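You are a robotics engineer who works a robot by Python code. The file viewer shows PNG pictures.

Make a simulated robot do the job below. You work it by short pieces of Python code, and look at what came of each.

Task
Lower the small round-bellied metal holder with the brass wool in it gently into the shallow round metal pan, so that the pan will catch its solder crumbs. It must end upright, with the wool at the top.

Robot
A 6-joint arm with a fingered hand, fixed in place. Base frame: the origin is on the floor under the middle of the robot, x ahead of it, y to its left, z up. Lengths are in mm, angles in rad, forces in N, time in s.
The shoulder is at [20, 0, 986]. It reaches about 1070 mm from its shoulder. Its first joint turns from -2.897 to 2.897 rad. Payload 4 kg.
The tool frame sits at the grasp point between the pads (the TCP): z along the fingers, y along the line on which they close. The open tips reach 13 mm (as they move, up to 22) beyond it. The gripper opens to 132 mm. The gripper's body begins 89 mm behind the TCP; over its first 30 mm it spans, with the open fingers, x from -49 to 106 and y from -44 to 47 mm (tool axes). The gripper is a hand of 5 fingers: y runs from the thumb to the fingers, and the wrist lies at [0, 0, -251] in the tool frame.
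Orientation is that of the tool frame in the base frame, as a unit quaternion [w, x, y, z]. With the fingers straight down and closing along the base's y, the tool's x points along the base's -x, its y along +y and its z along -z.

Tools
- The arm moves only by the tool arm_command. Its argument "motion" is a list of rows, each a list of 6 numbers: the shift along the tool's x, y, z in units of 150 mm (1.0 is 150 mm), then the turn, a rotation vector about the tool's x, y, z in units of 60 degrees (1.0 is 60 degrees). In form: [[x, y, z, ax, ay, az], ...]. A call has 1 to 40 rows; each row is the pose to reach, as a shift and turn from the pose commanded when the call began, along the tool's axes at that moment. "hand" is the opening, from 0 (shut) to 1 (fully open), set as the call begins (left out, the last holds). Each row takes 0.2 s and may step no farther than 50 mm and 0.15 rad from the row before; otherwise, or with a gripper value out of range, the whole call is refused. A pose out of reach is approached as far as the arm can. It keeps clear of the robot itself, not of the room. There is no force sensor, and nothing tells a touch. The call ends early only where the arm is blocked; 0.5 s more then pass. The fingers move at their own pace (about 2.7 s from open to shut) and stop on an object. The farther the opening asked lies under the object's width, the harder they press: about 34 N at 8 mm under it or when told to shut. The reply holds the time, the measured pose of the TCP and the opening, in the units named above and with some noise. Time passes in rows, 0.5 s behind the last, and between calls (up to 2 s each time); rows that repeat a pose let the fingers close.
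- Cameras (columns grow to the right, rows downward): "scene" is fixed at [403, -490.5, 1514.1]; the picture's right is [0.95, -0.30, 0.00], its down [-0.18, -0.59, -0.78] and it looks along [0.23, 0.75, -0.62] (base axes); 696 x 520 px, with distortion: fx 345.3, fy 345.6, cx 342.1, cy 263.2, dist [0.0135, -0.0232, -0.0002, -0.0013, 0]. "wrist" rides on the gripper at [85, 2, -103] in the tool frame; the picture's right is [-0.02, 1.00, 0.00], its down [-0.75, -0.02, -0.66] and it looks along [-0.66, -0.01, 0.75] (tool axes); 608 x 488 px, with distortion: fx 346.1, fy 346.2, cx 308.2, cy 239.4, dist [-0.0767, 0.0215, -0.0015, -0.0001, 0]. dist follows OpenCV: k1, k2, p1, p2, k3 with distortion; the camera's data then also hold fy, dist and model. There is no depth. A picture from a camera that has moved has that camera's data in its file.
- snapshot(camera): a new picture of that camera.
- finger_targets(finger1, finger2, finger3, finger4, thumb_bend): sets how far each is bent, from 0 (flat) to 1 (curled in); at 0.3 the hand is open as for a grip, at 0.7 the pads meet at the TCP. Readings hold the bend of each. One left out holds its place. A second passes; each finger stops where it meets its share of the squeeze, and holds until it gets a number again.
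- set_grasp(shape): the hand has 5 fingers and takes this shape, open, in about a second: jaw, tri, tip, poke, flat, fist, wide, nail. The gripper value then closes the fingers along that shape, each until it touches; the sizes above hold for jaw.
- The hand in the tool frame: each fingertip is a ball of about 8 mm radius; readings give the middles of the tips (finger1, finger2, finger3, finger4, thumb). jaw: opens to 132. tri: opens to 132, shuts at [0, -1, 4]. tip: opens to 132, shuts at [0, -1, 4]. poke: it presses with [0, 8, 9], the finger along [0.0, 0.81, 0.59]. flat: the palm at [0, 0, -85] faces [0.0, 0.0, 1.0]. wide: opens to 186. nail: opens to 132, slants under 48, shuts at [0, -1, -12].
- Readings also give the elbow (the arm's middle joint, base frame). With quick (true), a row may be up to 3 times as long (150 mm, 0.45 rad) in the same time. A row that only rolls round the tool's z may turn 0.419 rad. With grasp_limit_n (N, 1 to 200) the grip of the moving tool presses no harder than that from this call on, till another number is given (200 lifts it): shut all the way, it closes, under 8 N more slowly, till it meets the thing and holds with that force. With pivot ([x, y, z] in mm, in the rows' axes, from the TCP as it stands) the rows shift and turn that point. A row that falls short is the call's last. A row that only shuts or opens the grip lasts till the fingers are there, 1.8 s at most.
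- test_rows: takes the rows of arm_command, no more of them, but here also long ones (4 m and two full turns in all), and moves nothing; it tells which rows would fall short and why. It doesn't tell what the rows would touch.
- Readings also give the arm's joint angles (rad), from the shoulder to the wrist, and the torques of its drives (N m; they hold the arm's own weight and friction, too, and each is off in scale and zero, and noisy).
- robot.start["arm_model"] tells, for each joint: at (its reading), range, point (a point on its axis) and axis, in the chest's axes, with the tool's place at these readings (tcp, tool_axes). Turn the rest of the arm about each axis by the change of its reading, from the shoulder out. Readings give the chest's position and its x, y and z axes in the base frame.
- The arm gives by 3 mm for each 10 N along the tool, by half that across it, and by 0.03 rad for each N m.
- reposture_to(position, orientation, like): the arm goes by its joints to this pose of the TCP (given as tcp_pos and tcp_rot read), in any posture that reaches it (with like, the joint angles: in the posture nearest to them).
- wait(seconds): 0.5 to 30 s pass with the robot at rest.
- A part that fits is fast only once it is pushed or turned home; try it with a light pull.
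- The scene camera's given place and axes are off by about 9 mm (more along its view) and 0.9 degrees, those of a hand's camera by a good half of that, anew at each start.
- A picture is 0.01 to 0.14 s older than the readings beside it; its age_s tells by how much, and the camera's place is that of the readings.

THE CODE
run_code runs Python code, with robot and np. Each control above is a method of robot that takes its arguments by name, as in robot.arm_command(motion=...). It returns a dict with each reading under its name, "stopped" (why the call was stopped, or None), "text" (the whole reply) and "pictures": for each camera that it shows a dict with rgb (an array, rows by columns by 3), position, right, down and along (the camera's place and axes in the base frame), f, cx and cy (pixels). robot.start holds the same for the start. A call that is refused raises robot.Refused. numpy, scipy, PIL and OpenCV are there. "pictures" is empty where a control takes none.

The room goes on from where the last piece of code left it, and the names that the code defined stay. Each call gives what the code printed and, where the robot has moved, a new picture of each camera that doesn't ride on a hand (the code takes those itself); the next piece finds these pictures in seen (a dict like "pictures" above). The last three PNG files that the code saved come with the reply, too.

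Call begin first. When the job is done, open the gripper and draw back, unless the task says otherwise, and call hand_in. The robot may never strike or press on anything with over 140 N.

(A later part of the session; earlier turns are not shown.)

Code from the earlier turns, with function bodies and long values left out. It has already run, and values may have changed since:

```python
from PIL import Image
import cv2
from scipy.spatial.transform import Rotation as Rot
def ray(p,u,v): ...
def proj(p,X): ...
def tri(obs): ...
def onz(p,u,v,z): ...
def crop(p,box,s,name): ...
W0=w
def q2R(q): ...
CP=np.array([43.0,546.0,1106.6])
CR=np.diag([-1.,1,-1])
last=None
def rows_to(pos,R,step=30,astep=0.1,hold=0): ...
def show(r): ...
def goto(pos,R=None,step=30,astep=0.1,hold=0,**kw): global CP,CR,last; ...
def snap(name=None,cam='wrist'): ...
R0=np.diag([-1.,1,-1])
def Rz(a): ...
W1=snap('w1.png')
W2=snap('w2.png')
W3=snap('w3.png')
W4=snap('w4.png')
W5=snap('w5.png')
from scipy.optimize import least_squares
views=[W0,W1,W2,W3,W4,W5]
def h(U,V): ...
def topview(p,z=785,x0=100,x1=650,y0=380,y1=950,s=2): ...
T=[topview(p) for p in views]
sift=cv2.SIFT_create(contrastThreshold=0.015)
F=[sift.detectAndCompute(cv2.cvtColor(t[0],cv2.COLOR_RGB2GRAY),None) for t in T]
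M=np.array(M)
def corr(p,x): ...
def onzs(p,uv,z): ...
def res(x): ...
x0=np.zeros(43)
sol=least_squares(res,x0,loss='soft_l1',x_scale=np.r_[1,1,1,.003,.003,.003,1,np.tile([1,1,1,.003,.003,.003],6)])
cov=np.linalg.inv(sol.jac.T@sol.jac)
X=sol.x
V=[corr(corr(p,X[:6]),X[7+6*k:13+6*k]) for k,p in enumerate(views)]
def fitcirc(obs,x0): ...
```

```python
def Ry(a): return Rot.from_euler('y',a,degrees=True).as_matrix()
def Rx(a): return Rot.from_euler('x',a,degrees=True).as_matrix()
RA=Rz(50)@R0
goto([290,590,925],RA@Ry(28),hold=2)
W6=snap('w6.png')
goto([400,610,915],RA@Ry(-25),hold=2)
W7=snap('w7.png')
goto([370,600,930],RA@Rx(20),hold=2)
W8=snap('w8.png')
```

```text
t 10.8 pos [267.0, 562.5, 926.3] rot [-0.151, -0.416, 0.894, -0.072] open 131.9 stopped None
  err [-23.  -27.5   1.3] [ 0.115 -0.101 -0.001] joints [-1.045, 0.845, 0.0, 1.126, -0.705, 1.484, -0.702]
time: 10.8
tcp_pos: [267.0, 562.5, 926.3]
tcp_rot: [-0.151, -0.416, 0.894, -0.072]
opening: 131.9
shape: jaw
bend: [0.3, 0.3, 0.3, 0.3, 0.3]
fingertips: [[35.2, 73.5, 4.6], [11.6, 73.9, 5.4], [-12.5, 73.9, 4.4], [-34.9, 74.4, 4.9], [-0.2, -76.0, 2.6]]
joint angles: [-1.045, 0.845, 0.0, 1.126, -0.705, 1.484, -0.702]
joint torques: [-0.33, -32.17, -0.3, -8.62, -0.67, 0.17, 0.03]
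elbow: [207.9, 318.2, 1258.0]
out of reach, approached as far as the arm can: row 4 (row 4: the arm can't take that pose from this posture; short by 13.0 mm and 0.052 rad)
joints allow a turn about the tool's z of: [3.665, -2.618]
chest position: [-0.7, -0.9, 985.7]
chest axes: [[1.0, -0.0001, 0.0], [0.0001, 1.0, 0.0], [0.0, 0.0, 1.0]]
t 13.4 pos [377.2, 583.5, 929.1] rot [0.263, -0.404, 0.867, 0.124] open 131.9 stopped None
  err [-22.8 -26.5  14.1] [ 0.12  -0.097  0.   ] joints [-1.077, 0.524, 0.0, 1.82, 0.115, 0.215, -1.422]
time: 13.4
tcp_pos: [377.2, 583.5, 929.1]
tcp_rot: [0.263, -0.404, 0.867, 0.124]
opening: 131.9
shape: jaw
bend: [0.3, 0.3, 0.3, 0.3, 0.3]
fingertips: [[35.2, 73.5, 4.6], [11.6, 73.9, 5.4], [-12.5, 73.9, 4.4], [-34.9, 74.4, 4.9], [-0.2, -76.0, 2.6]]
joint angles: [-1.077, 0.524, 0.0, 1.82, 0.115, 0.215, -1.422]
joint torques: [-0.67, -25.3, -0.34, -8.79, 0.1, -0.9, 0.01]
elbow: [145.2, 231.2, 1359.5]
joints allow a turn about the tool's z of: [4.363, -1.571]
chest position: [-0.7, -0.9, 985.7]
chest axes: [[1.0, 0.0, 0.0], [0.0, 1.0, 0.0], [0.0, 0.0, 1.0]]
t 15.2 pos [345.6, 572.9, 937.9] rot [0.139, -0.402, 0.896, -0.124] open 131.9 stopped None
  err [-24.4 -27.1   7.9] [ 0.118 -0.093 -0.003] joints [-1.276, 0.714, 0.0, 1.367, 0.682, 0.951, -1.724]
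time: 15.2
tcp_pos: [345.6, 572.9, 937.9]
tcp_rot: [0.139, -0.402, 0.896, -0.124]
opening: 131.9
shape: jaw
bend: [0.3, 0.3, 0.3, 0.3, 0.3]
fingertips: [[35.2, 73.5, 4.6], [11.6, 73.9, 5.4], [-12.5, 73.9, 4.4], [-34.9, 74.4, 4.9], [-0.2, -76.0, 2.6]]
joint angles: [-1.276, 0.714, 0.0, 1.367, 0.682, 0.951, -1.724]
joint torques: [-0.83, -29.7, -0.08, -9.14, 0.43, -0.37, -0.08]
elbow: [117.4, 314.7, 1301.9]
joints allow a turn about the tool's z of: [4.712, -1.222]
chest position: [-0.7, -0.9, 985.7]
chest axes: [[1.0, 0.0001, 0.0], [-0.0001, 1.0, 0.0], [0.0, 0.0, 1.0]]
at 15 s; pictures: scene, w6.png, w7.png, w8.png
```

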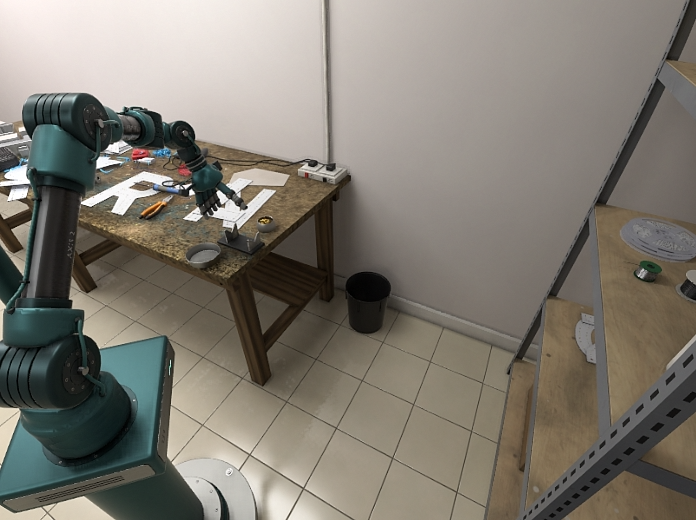

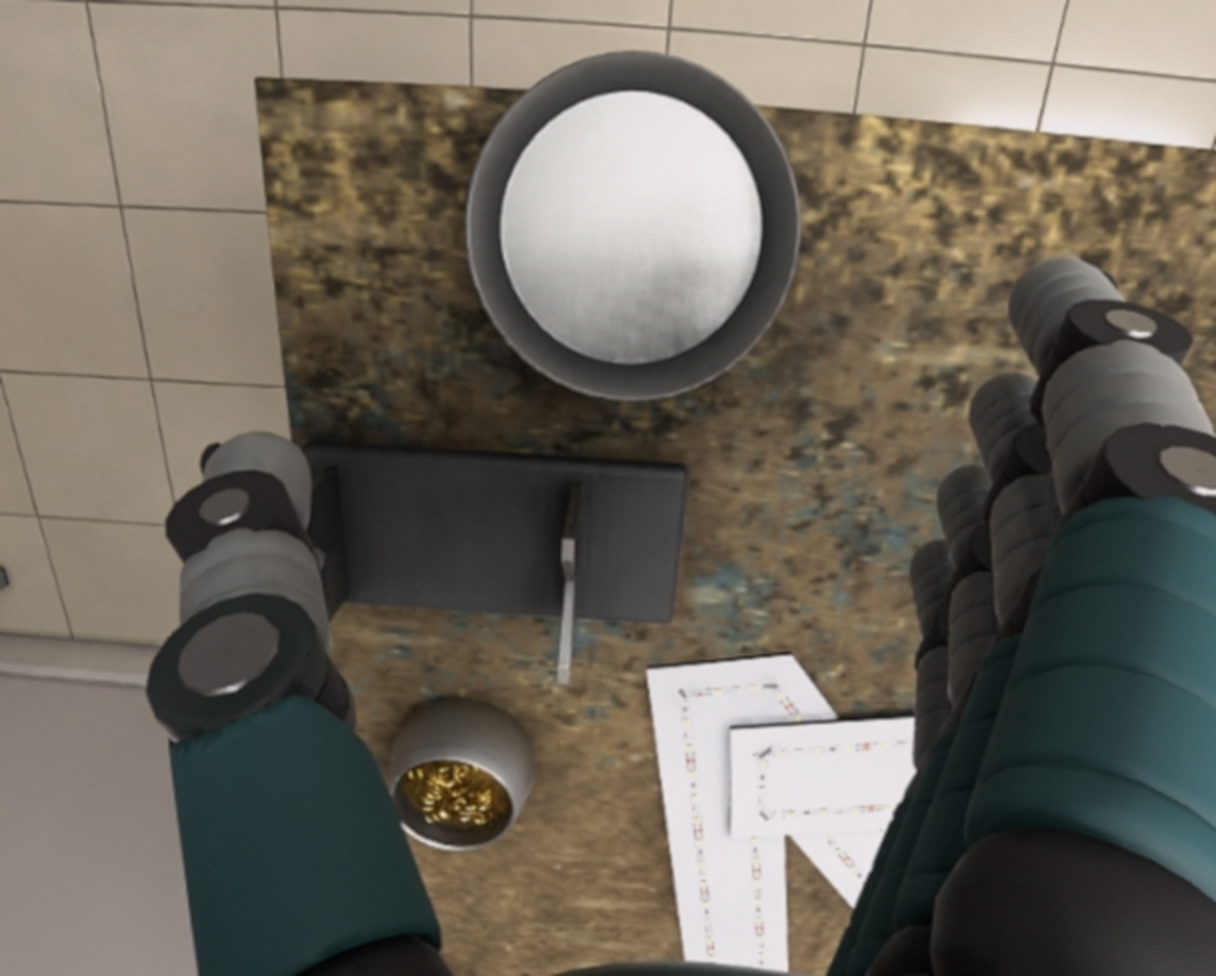

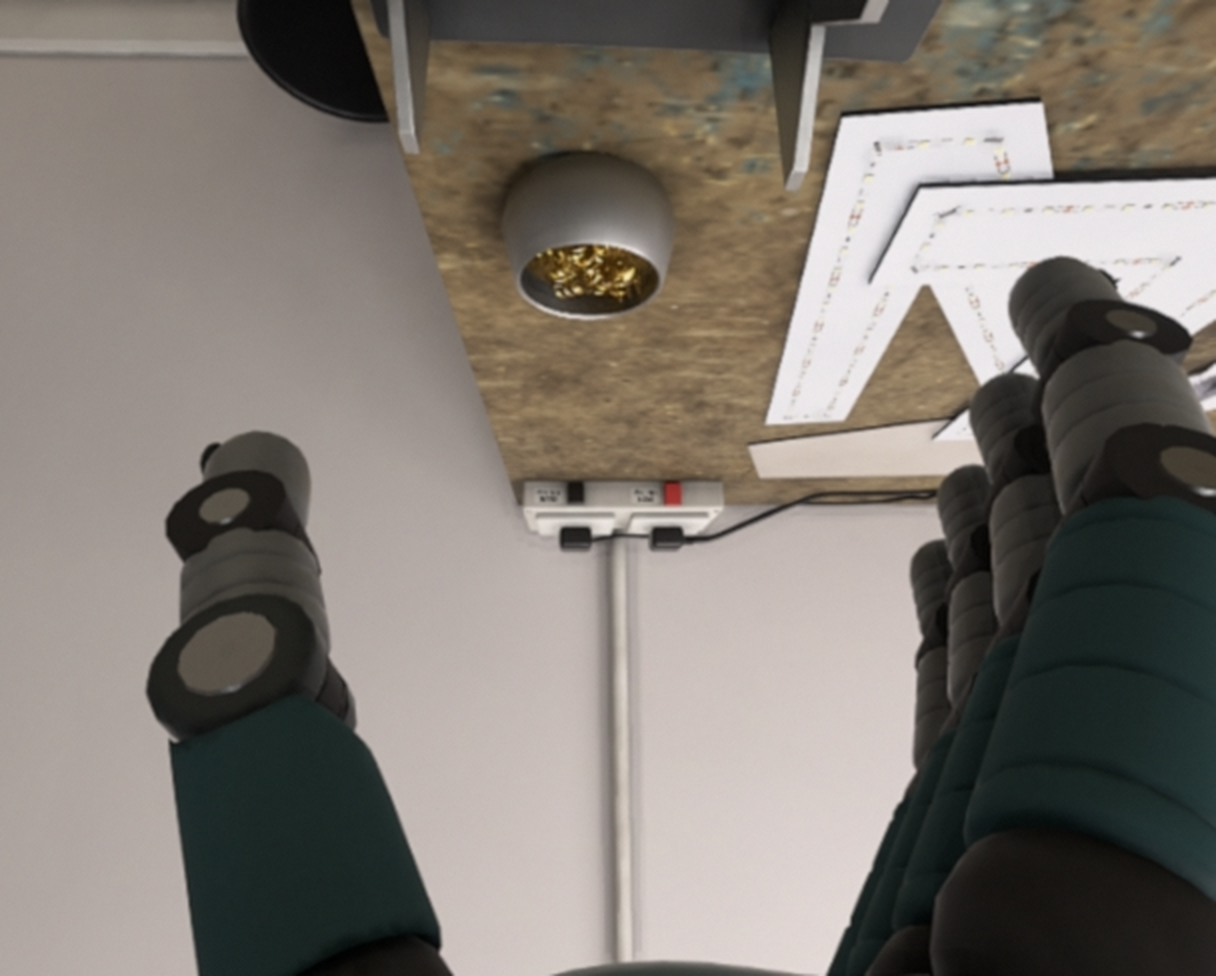

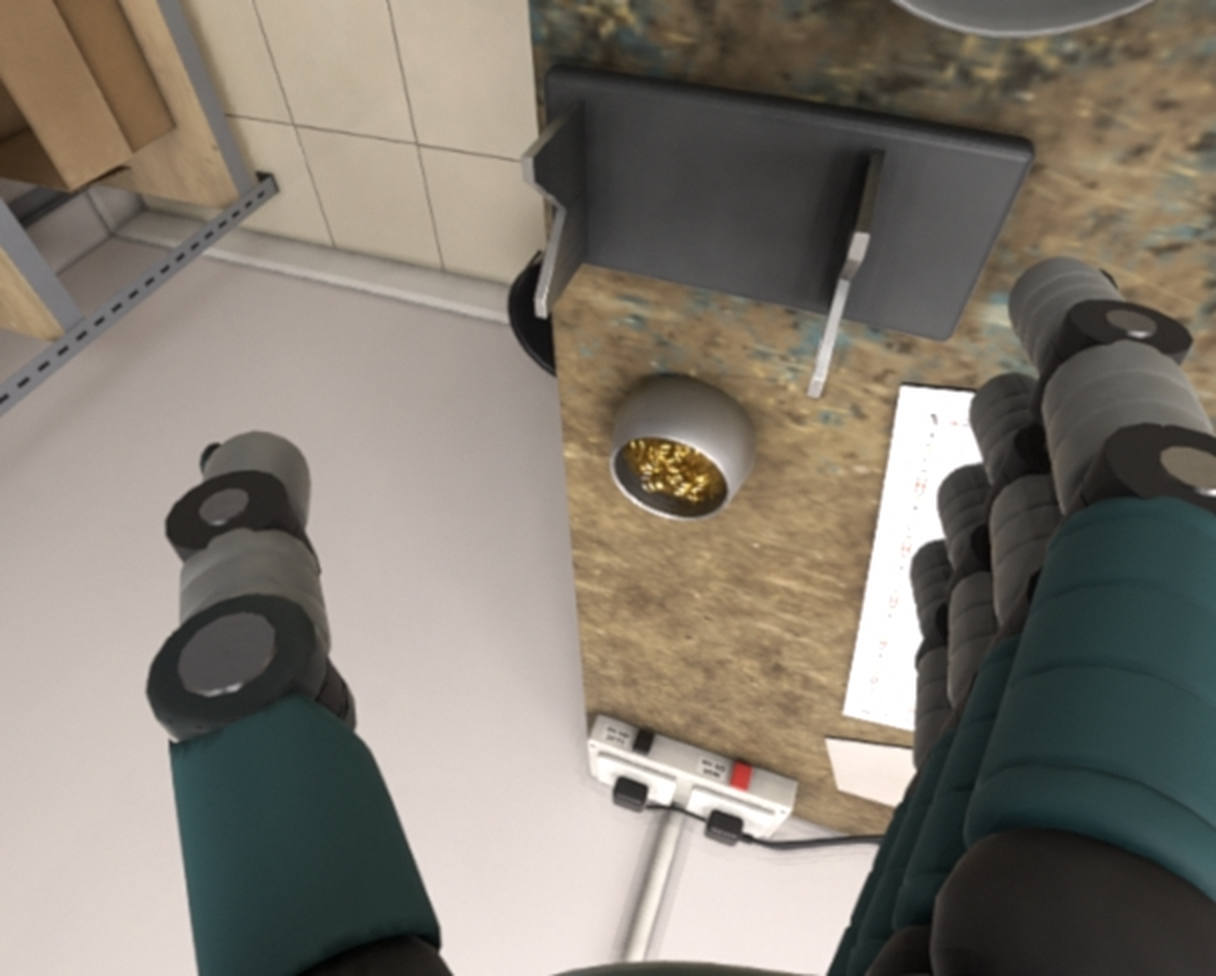

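```python
def sync(n=3):
    global CP,CR
    rs=[robot.wait(seconds=0.5) for _ in range(n)]
    CP=np.mean([r['tcp_pos'] for r in rs],0)
    CR=Rot.from_matrix([q2R(r['tcp_rot']) for r in rs]).mean().as_matrix()
    print('sync',CP.round(1),[r['tcp_pos'] for r in rs])
def goto(pos,R=None,step=30,astep=0.1,hold=0,**kw):
    global CP,CR,last
    if R is None:R=CR
    rows=rows_to(pos,R,step,astep,hold)
    assert len(rows)<=40,len(rows)
    r=robot.arm_command(motion=rows,**kw); last=r
    CP=np.array(pos,float);CR=R.copy()
    show(r)
    e=np.array(r['tcp_pos'])-CP; ea=Rot.from_matrix(q2R(r['tcp_rot'])@CR.T).as_rotvec()
    print('  err',e.round(1),ea.round(3),'joints',r['joint angles'],'tq',r['joint torques'])
    if r['stopped'] or np.linalg.norm(e)>7 or 'out of reach' in r['text']:
        print(r['text']); sync(); raise RuntimeError('move fell short')
    return r
sync()
goto([345,575,950],RA,hold=2)
views=[W0,W1,W2,W3,W4,W5,W6,W7,W8];N=len(views)
def matchall(views):
    T=[topview(p,z=783) for p in views]
    F=[sift.detectAndCompute(cv2.cvtColor(t[0],cv2.COLOR_RGB2GRAY),None) for t in T]
    M=[]
    for i in range(len(views)):
      for j in range(i+1,len(views)):
        ms=cv2.BFMatcher().knnMatch(F[i][1],F[j][1],k=2);g=[]
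        for a,b in ms:
            pa=np.array(F[i][0][a.queryIdx].pt);pb=np.array(F[j][0][a.trainIdx].pt)
            if a.distance<0.75*b.distance and np.linalg.norm(pa-pb)<30: g.append((pa,pb))
        if len(g)<12: continue
        A=np.array([x[0] for x in g]);B=np.array([x[1] for x in g])
        H,inl=cv2.findHomography(A,B,cv2.RANSAC,1.5);inl=inl.ravel()>0
        idx=np.where(inl)[0];idx=idx[np.random.permutation(len(idx))[:120]]
        for a,b in zip(A[idx],B[idx]):
            ga=[float(cv2.getRectSubPix(T[i][k],(1,1),tuple(map(float,a)))[0,0]) for k in(1,2)]
            gb=[float(cv2.getRectSubPix(T[j][k],(1,1),tuple(map(float,b)))[0,0]) for k in(1,2)]
            M.append((i,j,*ga,*gb))
    return np.array(M)
def ba(views):
    N=len(views);M=matchall(views)
    groups=[(i,j,M[(M[:,0]==i)&(M[:,1]==j)]) for i in range(N) for j in range(i+1,N)]
    def res(x):
        vs=[corr(corr(p,x[:6]),x[7+6*k:13+6*k]) for k,p in enumerate(views)];out=[]
        for i,j,m in groups:
            if len(m):
                e=((onzs(vs[i],m[:,2:4],x[6])-onzs(vs[j],m[:,4:6],x[6]))[:,:2]).ravel()/0.5
                out.append(np.sign(e)*np.sqrt(2*(np.sqrt(1+e*e)-1)))
        out+= [x[:3]/3,x[3:6]/0.006,(x[7:].reshape(N,6)/np.array([.6,.6,.6,.002,.002,.002])).ravel()]
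        return np.concatenate(out)
    x0=np.zeros(7+6*N);x0[6]=783
    sol=least_squares(res,x0,x_scale=np.r_[1,1,1,.003,.003,.003,1,np.tile([1,1,1,.003,.003,.003],N)])
    print(sol.x[:7].round(4),np.std(sol.fun))
    print(np.sqrt(np.diag(np.linalg.inv(sol.jac.T@sol.jac)))[:7].round(4))
    X=sol.x
    return X,[corr(corr(p,X[:6]),X[7+6*k:13+6*k]) for k,p in enumerate(views)]
np.set_printoptions(suppress=True)
X,V=ba(views)
print(X[7:].reshape(N,6).round(4))
print('holder rim outer',fitcirc([(V[2],[(586,438),(704,438),(644,485),(645,392)]),(V[3],[(579,422),(735,422),(655,488),(657,364)]),(V[4],[(507,468),(648,468),(577,524),(577,416)]),(V[7],[(517,280),(664,280),(590,320),(590,241)])],[458,667,825,27]))
print('pan rim',fitcirc([(V[1],[(494,352),(723,350),(610,453),(608,253)]),(V[5],[(476,340),(777,335),(628,470),(625,203)]),(V[6],[(467,225),(801,225),(634,50),(634,402)])],[235,538,815,55]))
print('pan floor',fitcirc([(V[1],[(516,330),(701,330),(610,413)]),(V[5],[(505,315),(745,315),(626,419)]),(V[6],[(501,228),(762,228),(632,91),(632,363)])],[235,538,785,45]))
crop(W7,(240,65,350,170),9,'a.png');crop(W8,(295,175,390,270),10,'b.png')
```

```text
sync [345.7 572.8 938.2] [[345.6, 572.8, 938.2], [345.7, 572.8, 938.2], [345.7, 572.8, 938.2]]
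t 18.0 pos [344.9, 574.3, 950.4] rot [0.001, -0.421, 0.907, -0.002] open 131.9 stopped None
  err [-0.1 -0.7  0.4] [-0.003 -0.004 -0.004] joints [-1.059, 0.681, 0.0, 1.318, 0.012, 1.143, -1.391] tq [-0.18, -28.74, -0.17, -10.0, -0.15, 0.04, -0.01]
[ -1.5769  -5.329   -1.4517  -0.0056  -0.0028   0.0019 781.1099] 0.4165155965409985
[0.5328 0.6309 0.7063 0.0007 0.0012 0.0012 0.9022]
[[ 0.6884 -0.1047  0.8818 -0.0005  0.0012  0.0014]
 [ 0.0555  0.3437 -0.211   0.001  -0.0011 -0.0005]
 [-0.7279 -0.2458  0.4092  0.0005 -0.002   0.0006]
 [-0.2803 -0.7764 -0.4344  0.0005  0.0019  0.0011]
 [ 0.0611 -0.0445  0.3216 -0.001  -0.0008 -0.0009]
 [ 0.2874  0.6602 -0.8452  0.0011  0.001  -0.0012]
 [-0.1365  0.296  -0.6329  0.0002 -0.0017 -0.0013]
 [-0.5913  0.2511  0.4848 -0.0008  0.0011  0.    ]
 [ 0.5799 -0.5922 -0.0329 -0.0016  0.0002  0.001 ]]
holder rim outer (array([463.8, 666.9, 817.6,  30.2]), np.float64(0.43))
pan rim (array([240.2, 535.3, 809. ,  55.9]), np.float64(0.45))
pan floor (array([240.3, 535. , 784.3,  47.6]), np.float64(0.15))
at 18 s; pictures: scene, a.png, b.png
```

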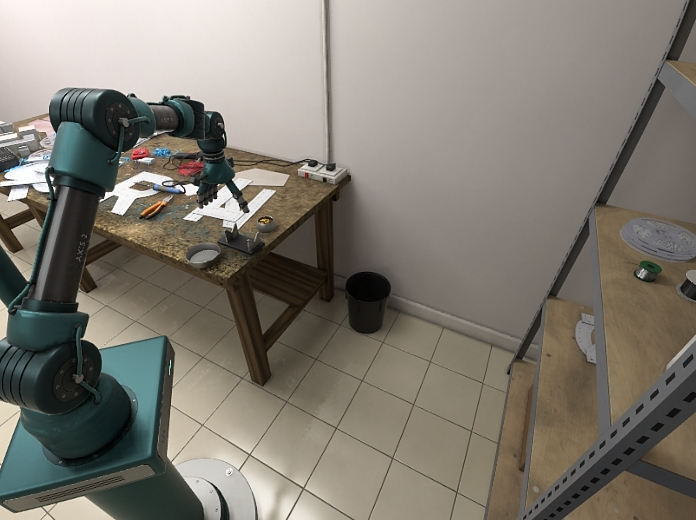

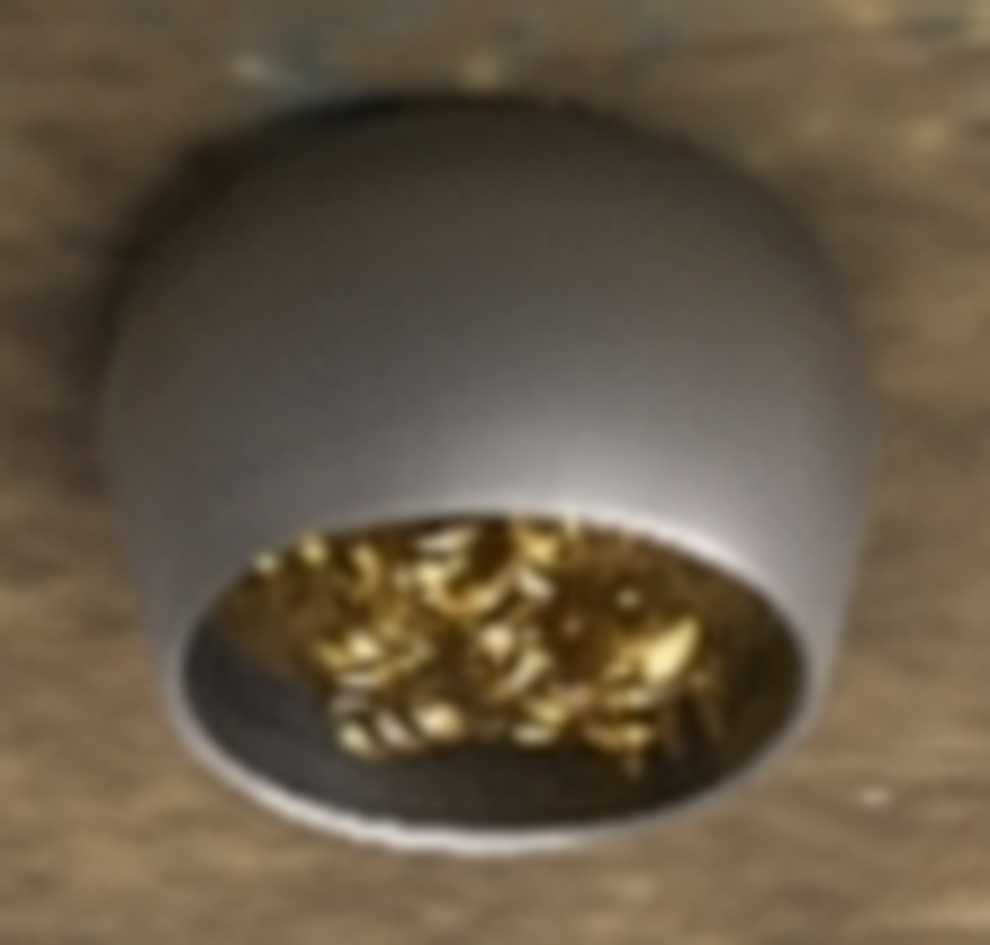

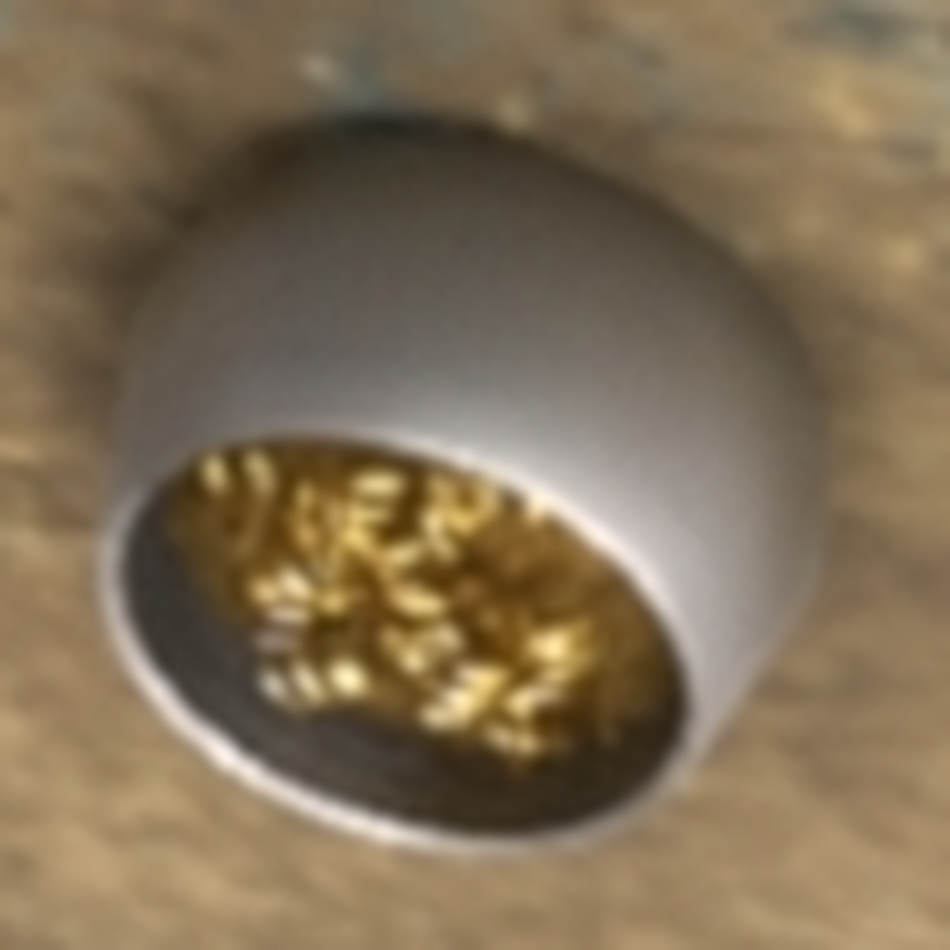

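```python
HC=np.array([463.8,666.9])
sil7=[(100,440),(108,360),(130,280),(190,200),(280,130),(460,92),(650,128),(780,210),(850,320),(875,430),(862,540),(835,660),(120,540),(150,650)]
sil8=[(108,480),(122,360),(160,270),(230,180),(380,118),(520,132),(680,200),(780,300),(828,430),(815,570),(760,680)]
obs=[(V[7],240+(u+.5)/9-.5,65+(v+.5)/9-.5) for u,v in sil7]+[(V[8],295+(u+.5)/10-.5,175+(v+.5)/10-.5) for u,v in sil8]
for z in np.arange(781,820,3):
    d=[np.linalg.norm(onz(p,u,v,z)[:2]-HC) for p,u,v in obs]
    print(z,round(min(d),1),np.sort(d)[:4].round(1))
r=robot.set_grasp(shape='tri');print(r['fingertips'],r['opening'],r['bend'])
snap('t0.png')
for o in (100,80,68):
    r=robot.arm_command(motion=[[0]*6]*4,hand=o/132);print(o,r['fingertips'],r['opening'],r['bend'])
snap('t1.png')
crop(snap(cam='scene'),(160,130,290,260),7,'s.png')
```

```text
781 31.5 [31.5 32.5 32.7 32.7]
784 33.0 [33.  33.5 33.7 34.9]
787 33.7 [33.7 34.6 35.4 35.6]
790 34.8 [34.8 34.9 35.  35.9]
793 34.5 [34.5 34.7 36.4 36.6]
796 34.8 [34.8 34.8 35.3 35.8]
799 33.9 [33.9 34.5 35.3 35.4]
802 33.1 [33.1 33.5 34.5 35.3]
805 32.9 [32.9 32.9 33.9 34.3]
808 32.7 [32.7 32.9 32.9 33.4]
811 31.2 [31.2 32.1 32.3 32.9]
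814 30.2 [30.2 31.4 32.1 33.5]
817 30.1 [30.1 31.4 32.3 34.4]
[[34.4, 101.0, -11.0], [11.6, 73.9, 5.4], [-12.5, 73.9, 4.4], [-34.9, 100.9, -11.3], [-0.2, -76.0, 2.6]] 132.0 [0.03, 0.3, 0.3, 0.03, 0.27]
100 [[34.7, 100.4, -9.5], [12.2, 56.9, 4.5], [-12.3, 56.8, 5.0], [-34.7, 99.7, -9.7], [-0.2, -59.4, 3.6]] 96.8 [0.03, 0.4, 0.4, 0.03, 0.41]
80 [[34.3, 100.4, -9.8], [12.3, 48.2, 4.6], [-12.0, 48.2, 4.7], [-34.9, 99.8, -9.7], [0.2, -50.4, 2.8]] 80.1 [0.03, 0.46, 0.46, 0.03, 0.46]
68 [[35.0, 101.5, -11.6], [11.7, 42.2, 5.3], [-12.2, 41.9, 4.3], [-34.9, 101.0, -10.3], [-0.7, -43.0, 3.0]] 67.3 [0.01, 0.49, 0.49, 0.02, 0.5]
at 25 s; pictures: scene, t0.png, t1.png, s.png
```

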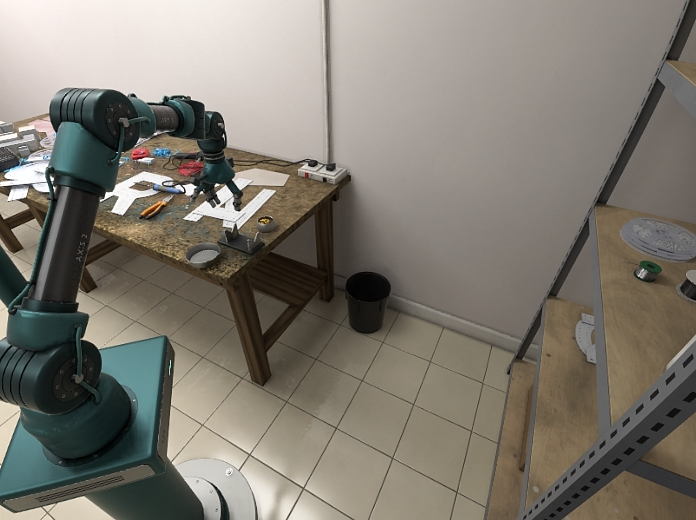

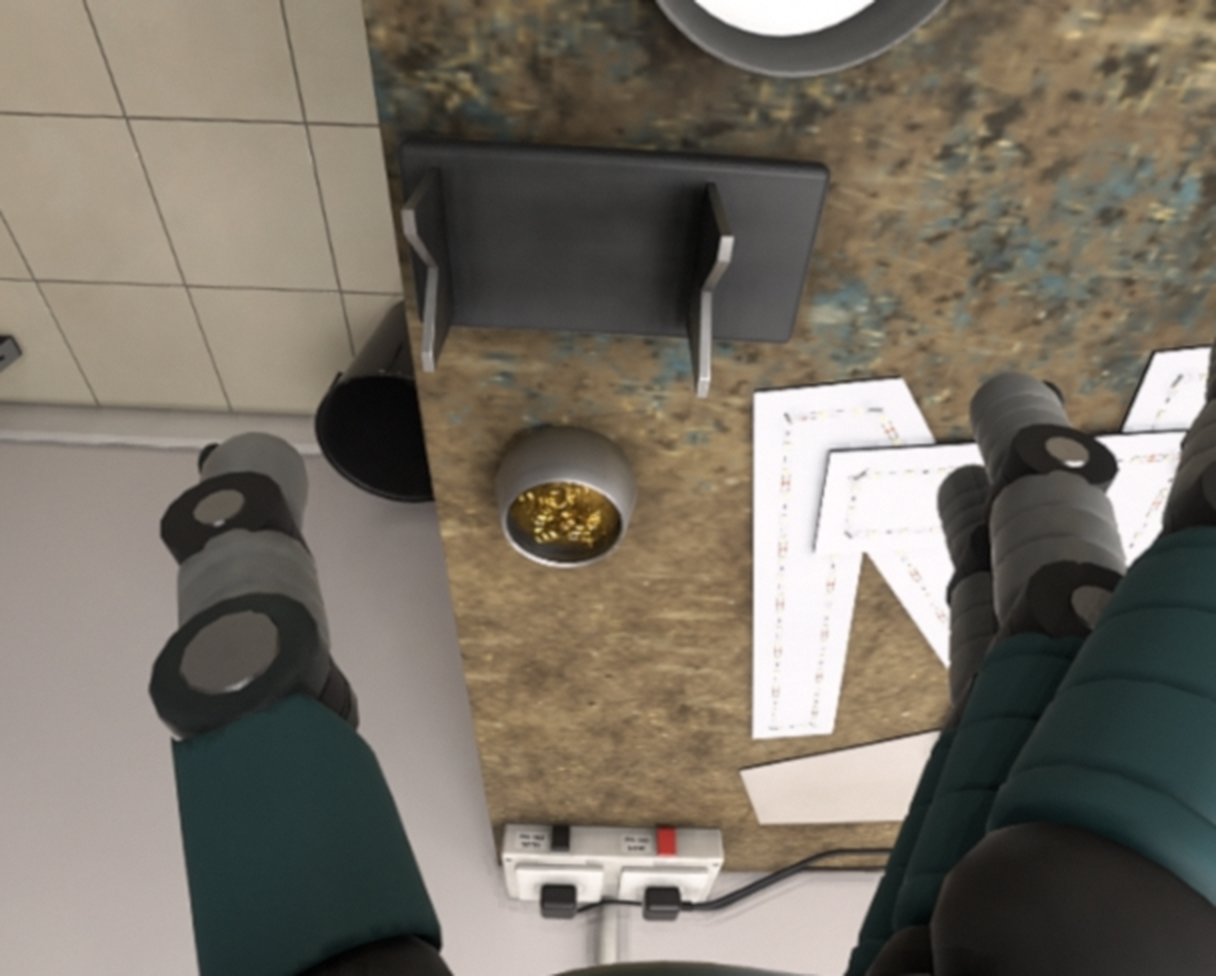

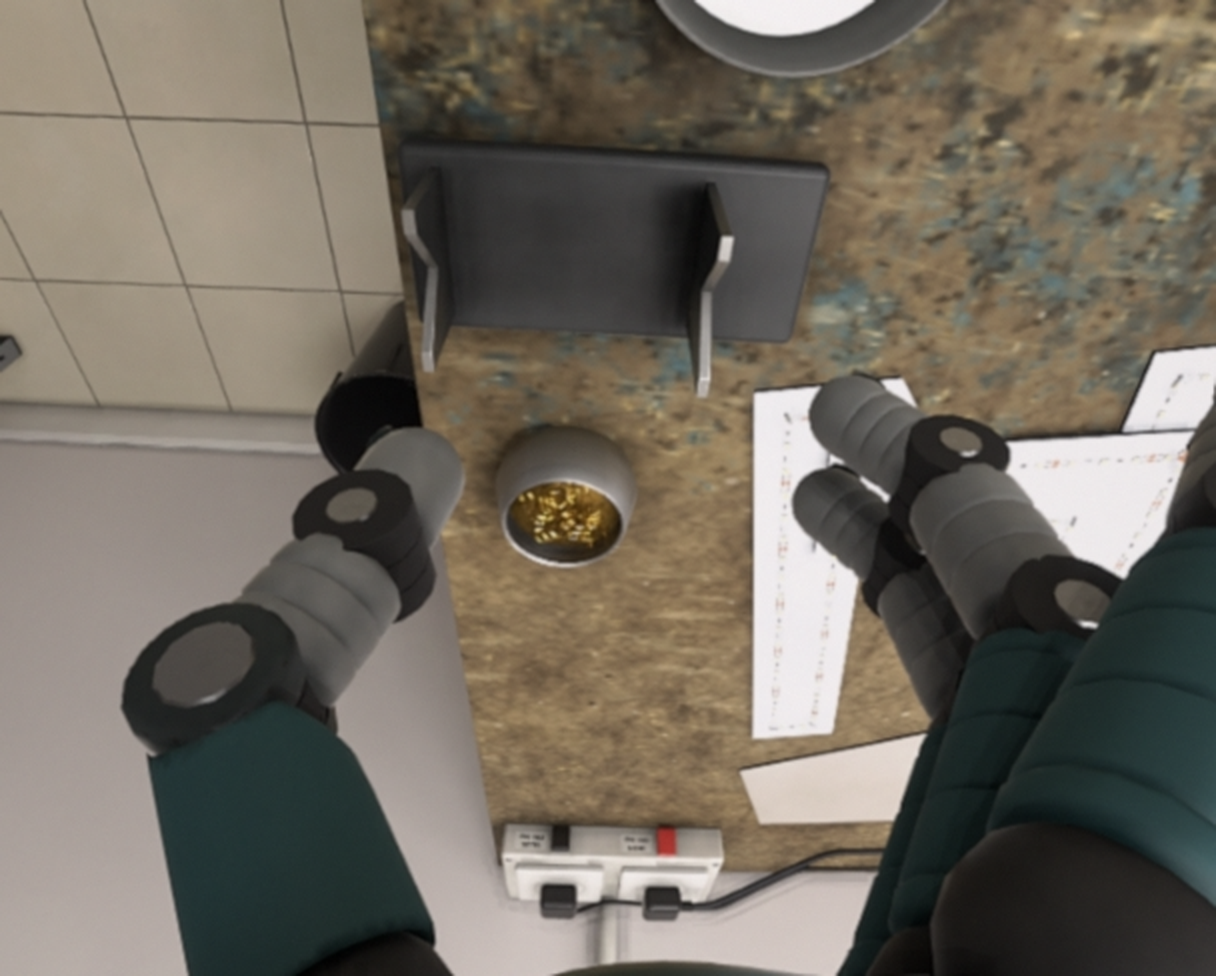

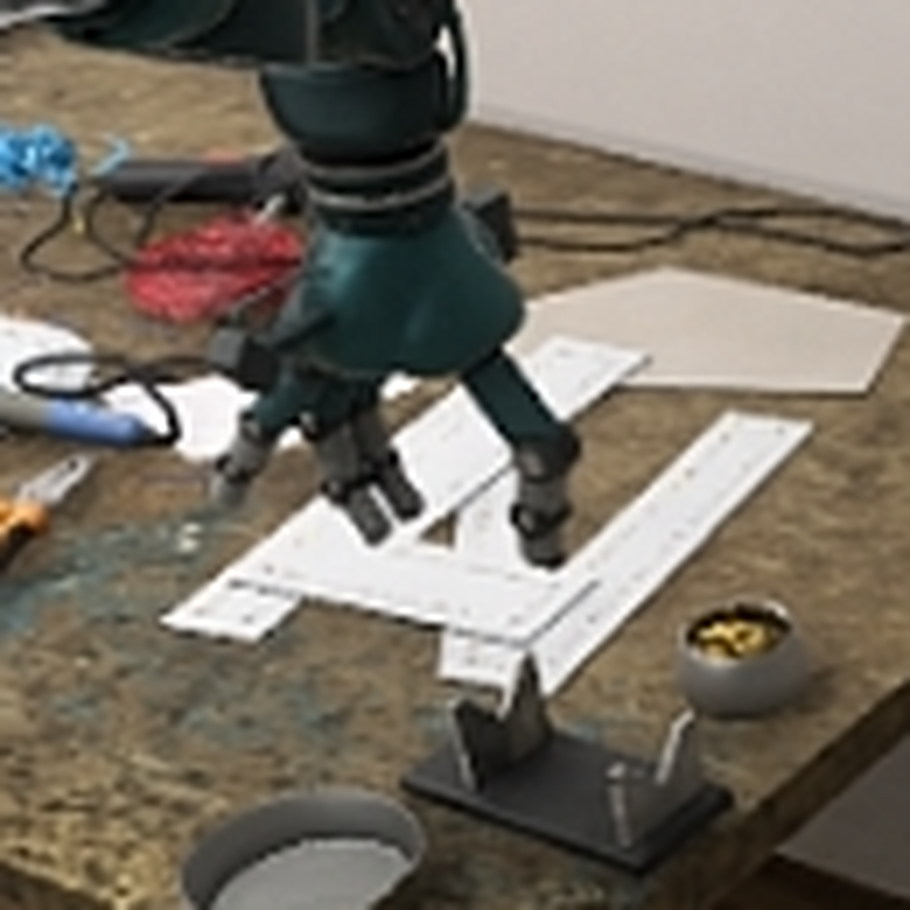

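```python
RG=Rz(56.4)@R0@Ry(-6)
print('tool z',RG[:,2].round(3))
def rowfor(pos,R): return [float(x) for x in np.r_[CR.T@(np.array(pos,float)-CP)/150,Rot.from_matrix(CR.T@R).as_rotvec()/(np.pi/3)]]
t=robot.test_rows(motion=[rowfor([440,632,915],RG),rowfor([*HC,870],RG),rowfor([*HC,808],RG),rowfor([*HC,900],RG),rowfor([240,535,910],RG),rowfor([240,535,810],RG)])
print(t['text'])
```

```text
tool z [ 0.058  0.087 -0.995]
every row is in reach
fingertips at the last pose, as now bent (base frame): [[135.0, 561.0, 819.0], [199.0, 548.0, 805.0], [212.0, 568.0, 808.0], [175.0, 618.0, 826.0], [276.0, 510.0, 809.0]]
at 25 s; pictures: scene
```

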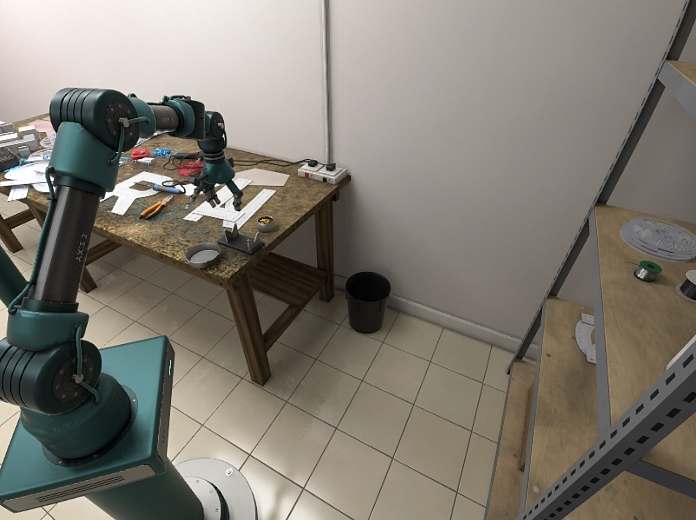

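```python
goto([440,632,915],RG,hand=92/132,step=25)
goto([*HC,850],RG,step=15,hold=2)
print(last['fingertips'])
def circ(c,z,r,n=60):
    a=np.linspace(0,2*np.pi,n);return np.c_[c[0]+r*np.cos(a),c[1]+r*np.sin(a),np.full(n,z)]
def overlay(p,curves,name,s=2,box=None):
    q=corr(p,X[:6]);im=np.array(Image.fromarray(p['rgb']).resize((608*s,488*s),Image.LANCZOS))
    for c in curves:
        for u,v in (proj(q,c)+.5)*s-.5: cv2.circle(im,(int(round(u)),int(round(v))),2,(255,0,0),-1)
    im=Image.fromarray(im)
    if box: im=im.crop([b*s for b in box])
    im.save(name)
def tips(r): return np.array(r['tcp_pos'])+np.array(r['fingertips'])@q2R(r['tcp_rot']).T
W9=snap()
overlay(W9,[circ(HC,817.6,30.2),tips(last)],'a.png')
print(tips(last).round(1))
```

```text
t 26.2 pos [439.7, 630.7, 916.8] rot [0.045, -0.471, 0.881, 0.021] open 91.0 stopped None
  err [-0.3 -1.3  1.8] [-0.008 -0.001 -0.003] joints [-0.986, 0.899, 0.0, 0.983, 0.014, 1.162, -1.576] tq [0.11, -33.46, -0.58, -10.37, -0.08, -0.13, -0.07]
t 28.0 pos [466.1, 665.7, 849.5] rot [0.045, -0.469, 0.882, 0.021] open 91.0 stopped None
  err [ 2.3 -1.2 -0.5] [-0.007 -0.001 -0.007] joints [-0.984, 1.084, 0.0, 0.773, 0.016, 1.185, -1.58] tq [-0.41, -36.34, -0.19, -9.84, -0.16, -0.21, -0.05]
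[[34.2, 102.1, -12.8], [11.9, 54.6, 4.7], [-11.2, 54.1, 5.7], [-34.9, 101.0, -10.3], [0.0, -55.4, 3.7]]
[[361.7 693.6 858.3]
 [414.5 686.8 843.4]
 [427.8 705.7 844.7]
 [401.2 750.2 862.7]
 [512.2 635.  846.1]]
at 28 s; pictures: scene, a.png
```

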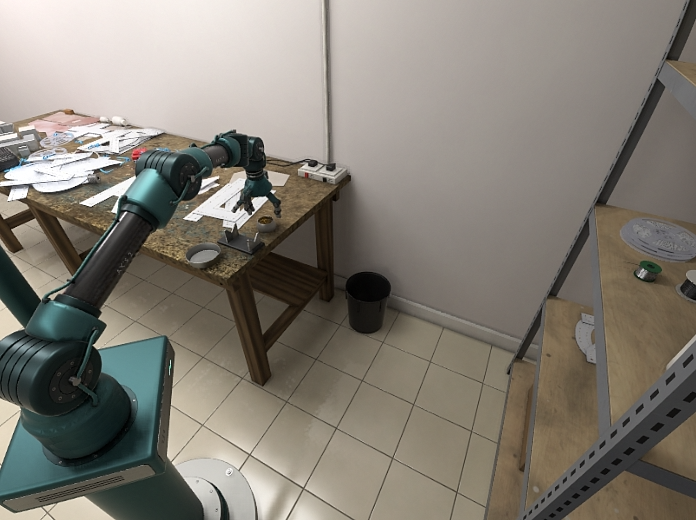

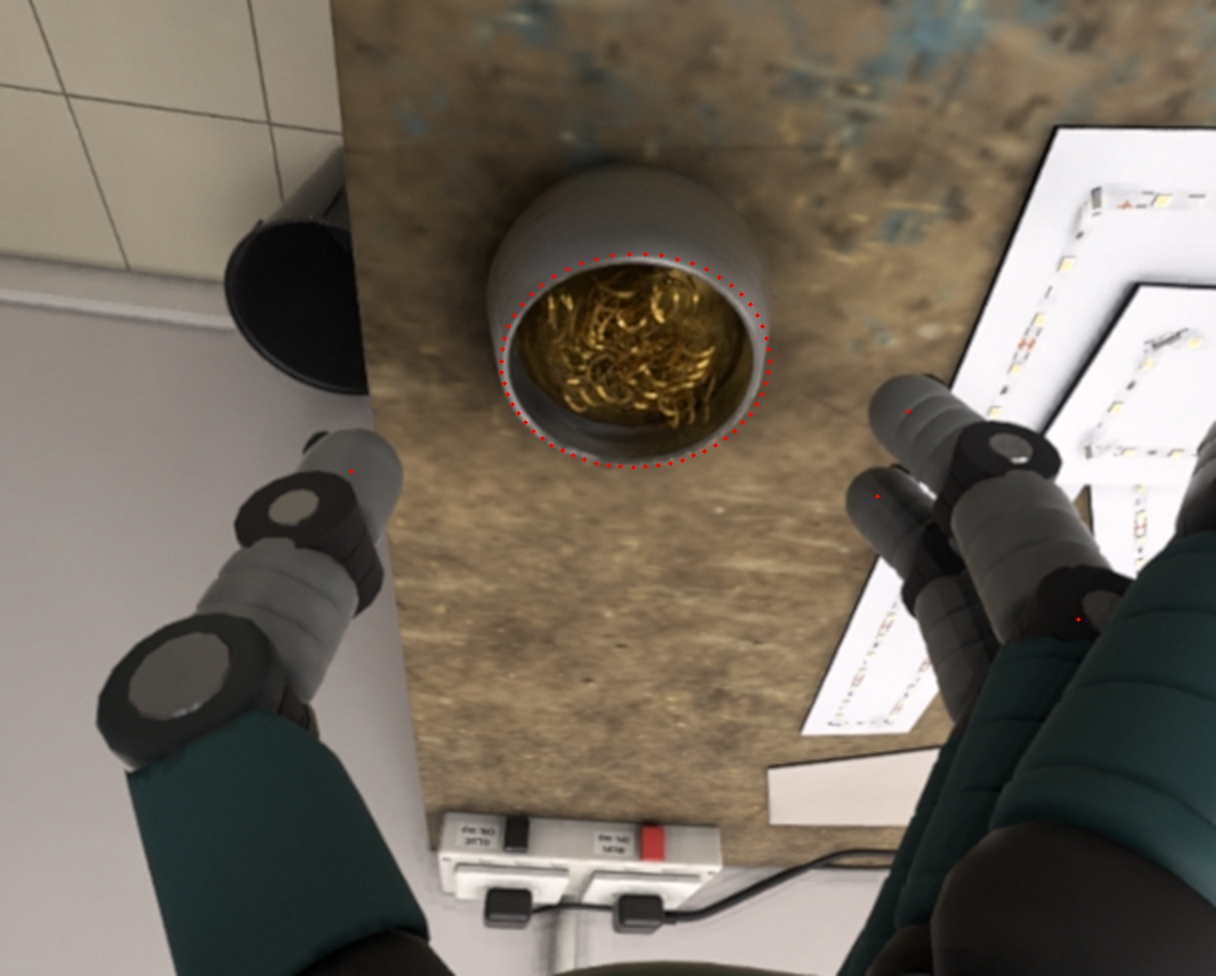

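```python
goto([HC[0]-1.8,HC[1]+1.0,810],RG,step=8,hold=2)
W10=snap()
overlay(W10,[circ(HC,817.6,30.2),tips(last)],'a.png')
print(tips(last).round(1))
crop(snap(cam='scene'),(215,170,305,260),10,'s.png')
```

```text
t 29.6 pos [463.0, 666.1, 811.0] rot [0.046, -0.469, 0.882, 0.022] open 91.0 stopped None
  err [ 1.  -1.8  1. ] [-0.005 -0.002 -0.007] joints [-0.988, 1.114, 0.0, 0.82, 0.014, 1.107, -1.574] tq [0.07, -36.56, -0.44, -9.75, -0.31, -0.2, -0.01]
[[358.6 693.9 819.8]
 [411.4 687.2 804.9]
 [424.7 706.1 806.2]
 [398.1 750.5 824.4]
 [509.1 635.4 807.6]]
at 30 s; pictures: scene, a.png, s.png
```

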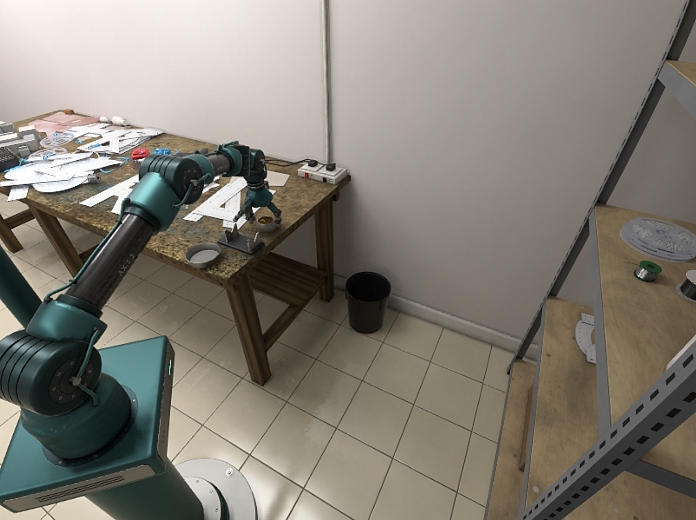

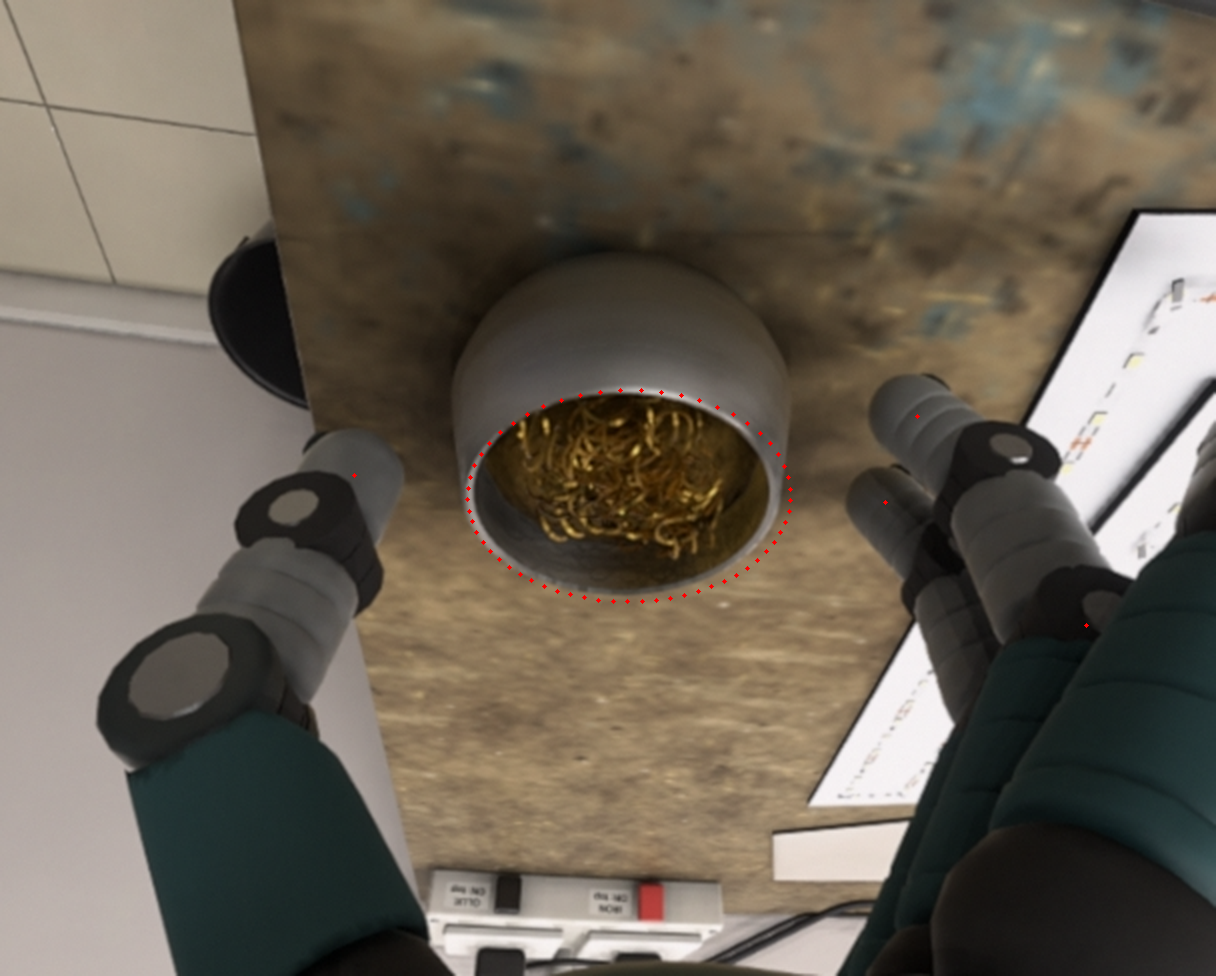

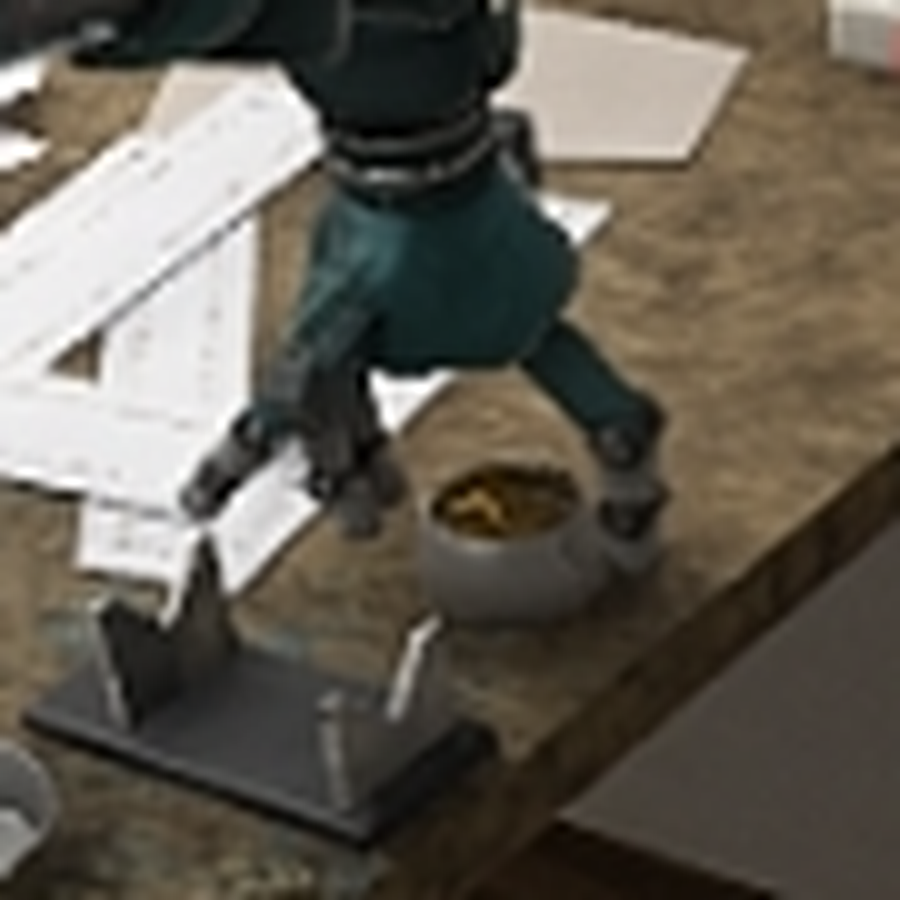

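```python
goto(CP+[0.5,0,-1],hand=76/132,hold=3)
r=goto(CP,hand=0,grasp_limit_n=12,hold=6)
r=robot.wait(seconds=1);show(r);print(r['fingertips'],r['bend']);G0=r
W11=snap()
overlay(W11,[circ(HC,817.6,30.2),tips(r)],'a.png')
print(tips(r).round(1))
```

```text
t 30.9 pos [462.0, 666.1, 809.6] rot [0.046, -0.469, 0.882, 0.022] open 74.0 stopped None
  err [-0.5 -1.8  0.6] [-0.005 -0.002 -0.007] joints [-0.988, 1.115, 0.0, 0.82, 0.014, 1.105, -1.574] tq [0.14, -36.26, -0.12, -9.99, -0.23, -0.11, -0.01]
t 33.5 pos [462.1, 666.1, 809.5] rot [0.046, -0.469, 0.882, 0.022] open 56.7 stopped None
  err [-0.4 -1.8  0.5] [-0.005 -0.002 -0.007] joints [-0.986, 1.115, 0.0, 0.82, 0.012, 1.105, -1.574] tq [-0.81, -36.31, -0.48, -10.09, -0.24, -0.19, -0.01]
t 34.5 pos [462.1, 666.1, 809.5] rot [0.046, -0.469, 0.882, 0.022] open 56.7 stopped None
[[34.5, 78.3, 4.2], [11.6, 34.0, 5.3], [-12.1, 33.6, 5.1], [-34.4, 79.4, 2.8], [-0.2, -40.2, 2.9]] [0.27, 0.54, 0.54, 0.26, 0.51]
[[378.3 681.8 801.5]
 [427.8 676.  802.9]
 [441.3 695.3 805.5]
 [415.6 739.1 809.9]
 [495.7 644.  806.8]]
at 34 s; pictures: scene, a.png
```

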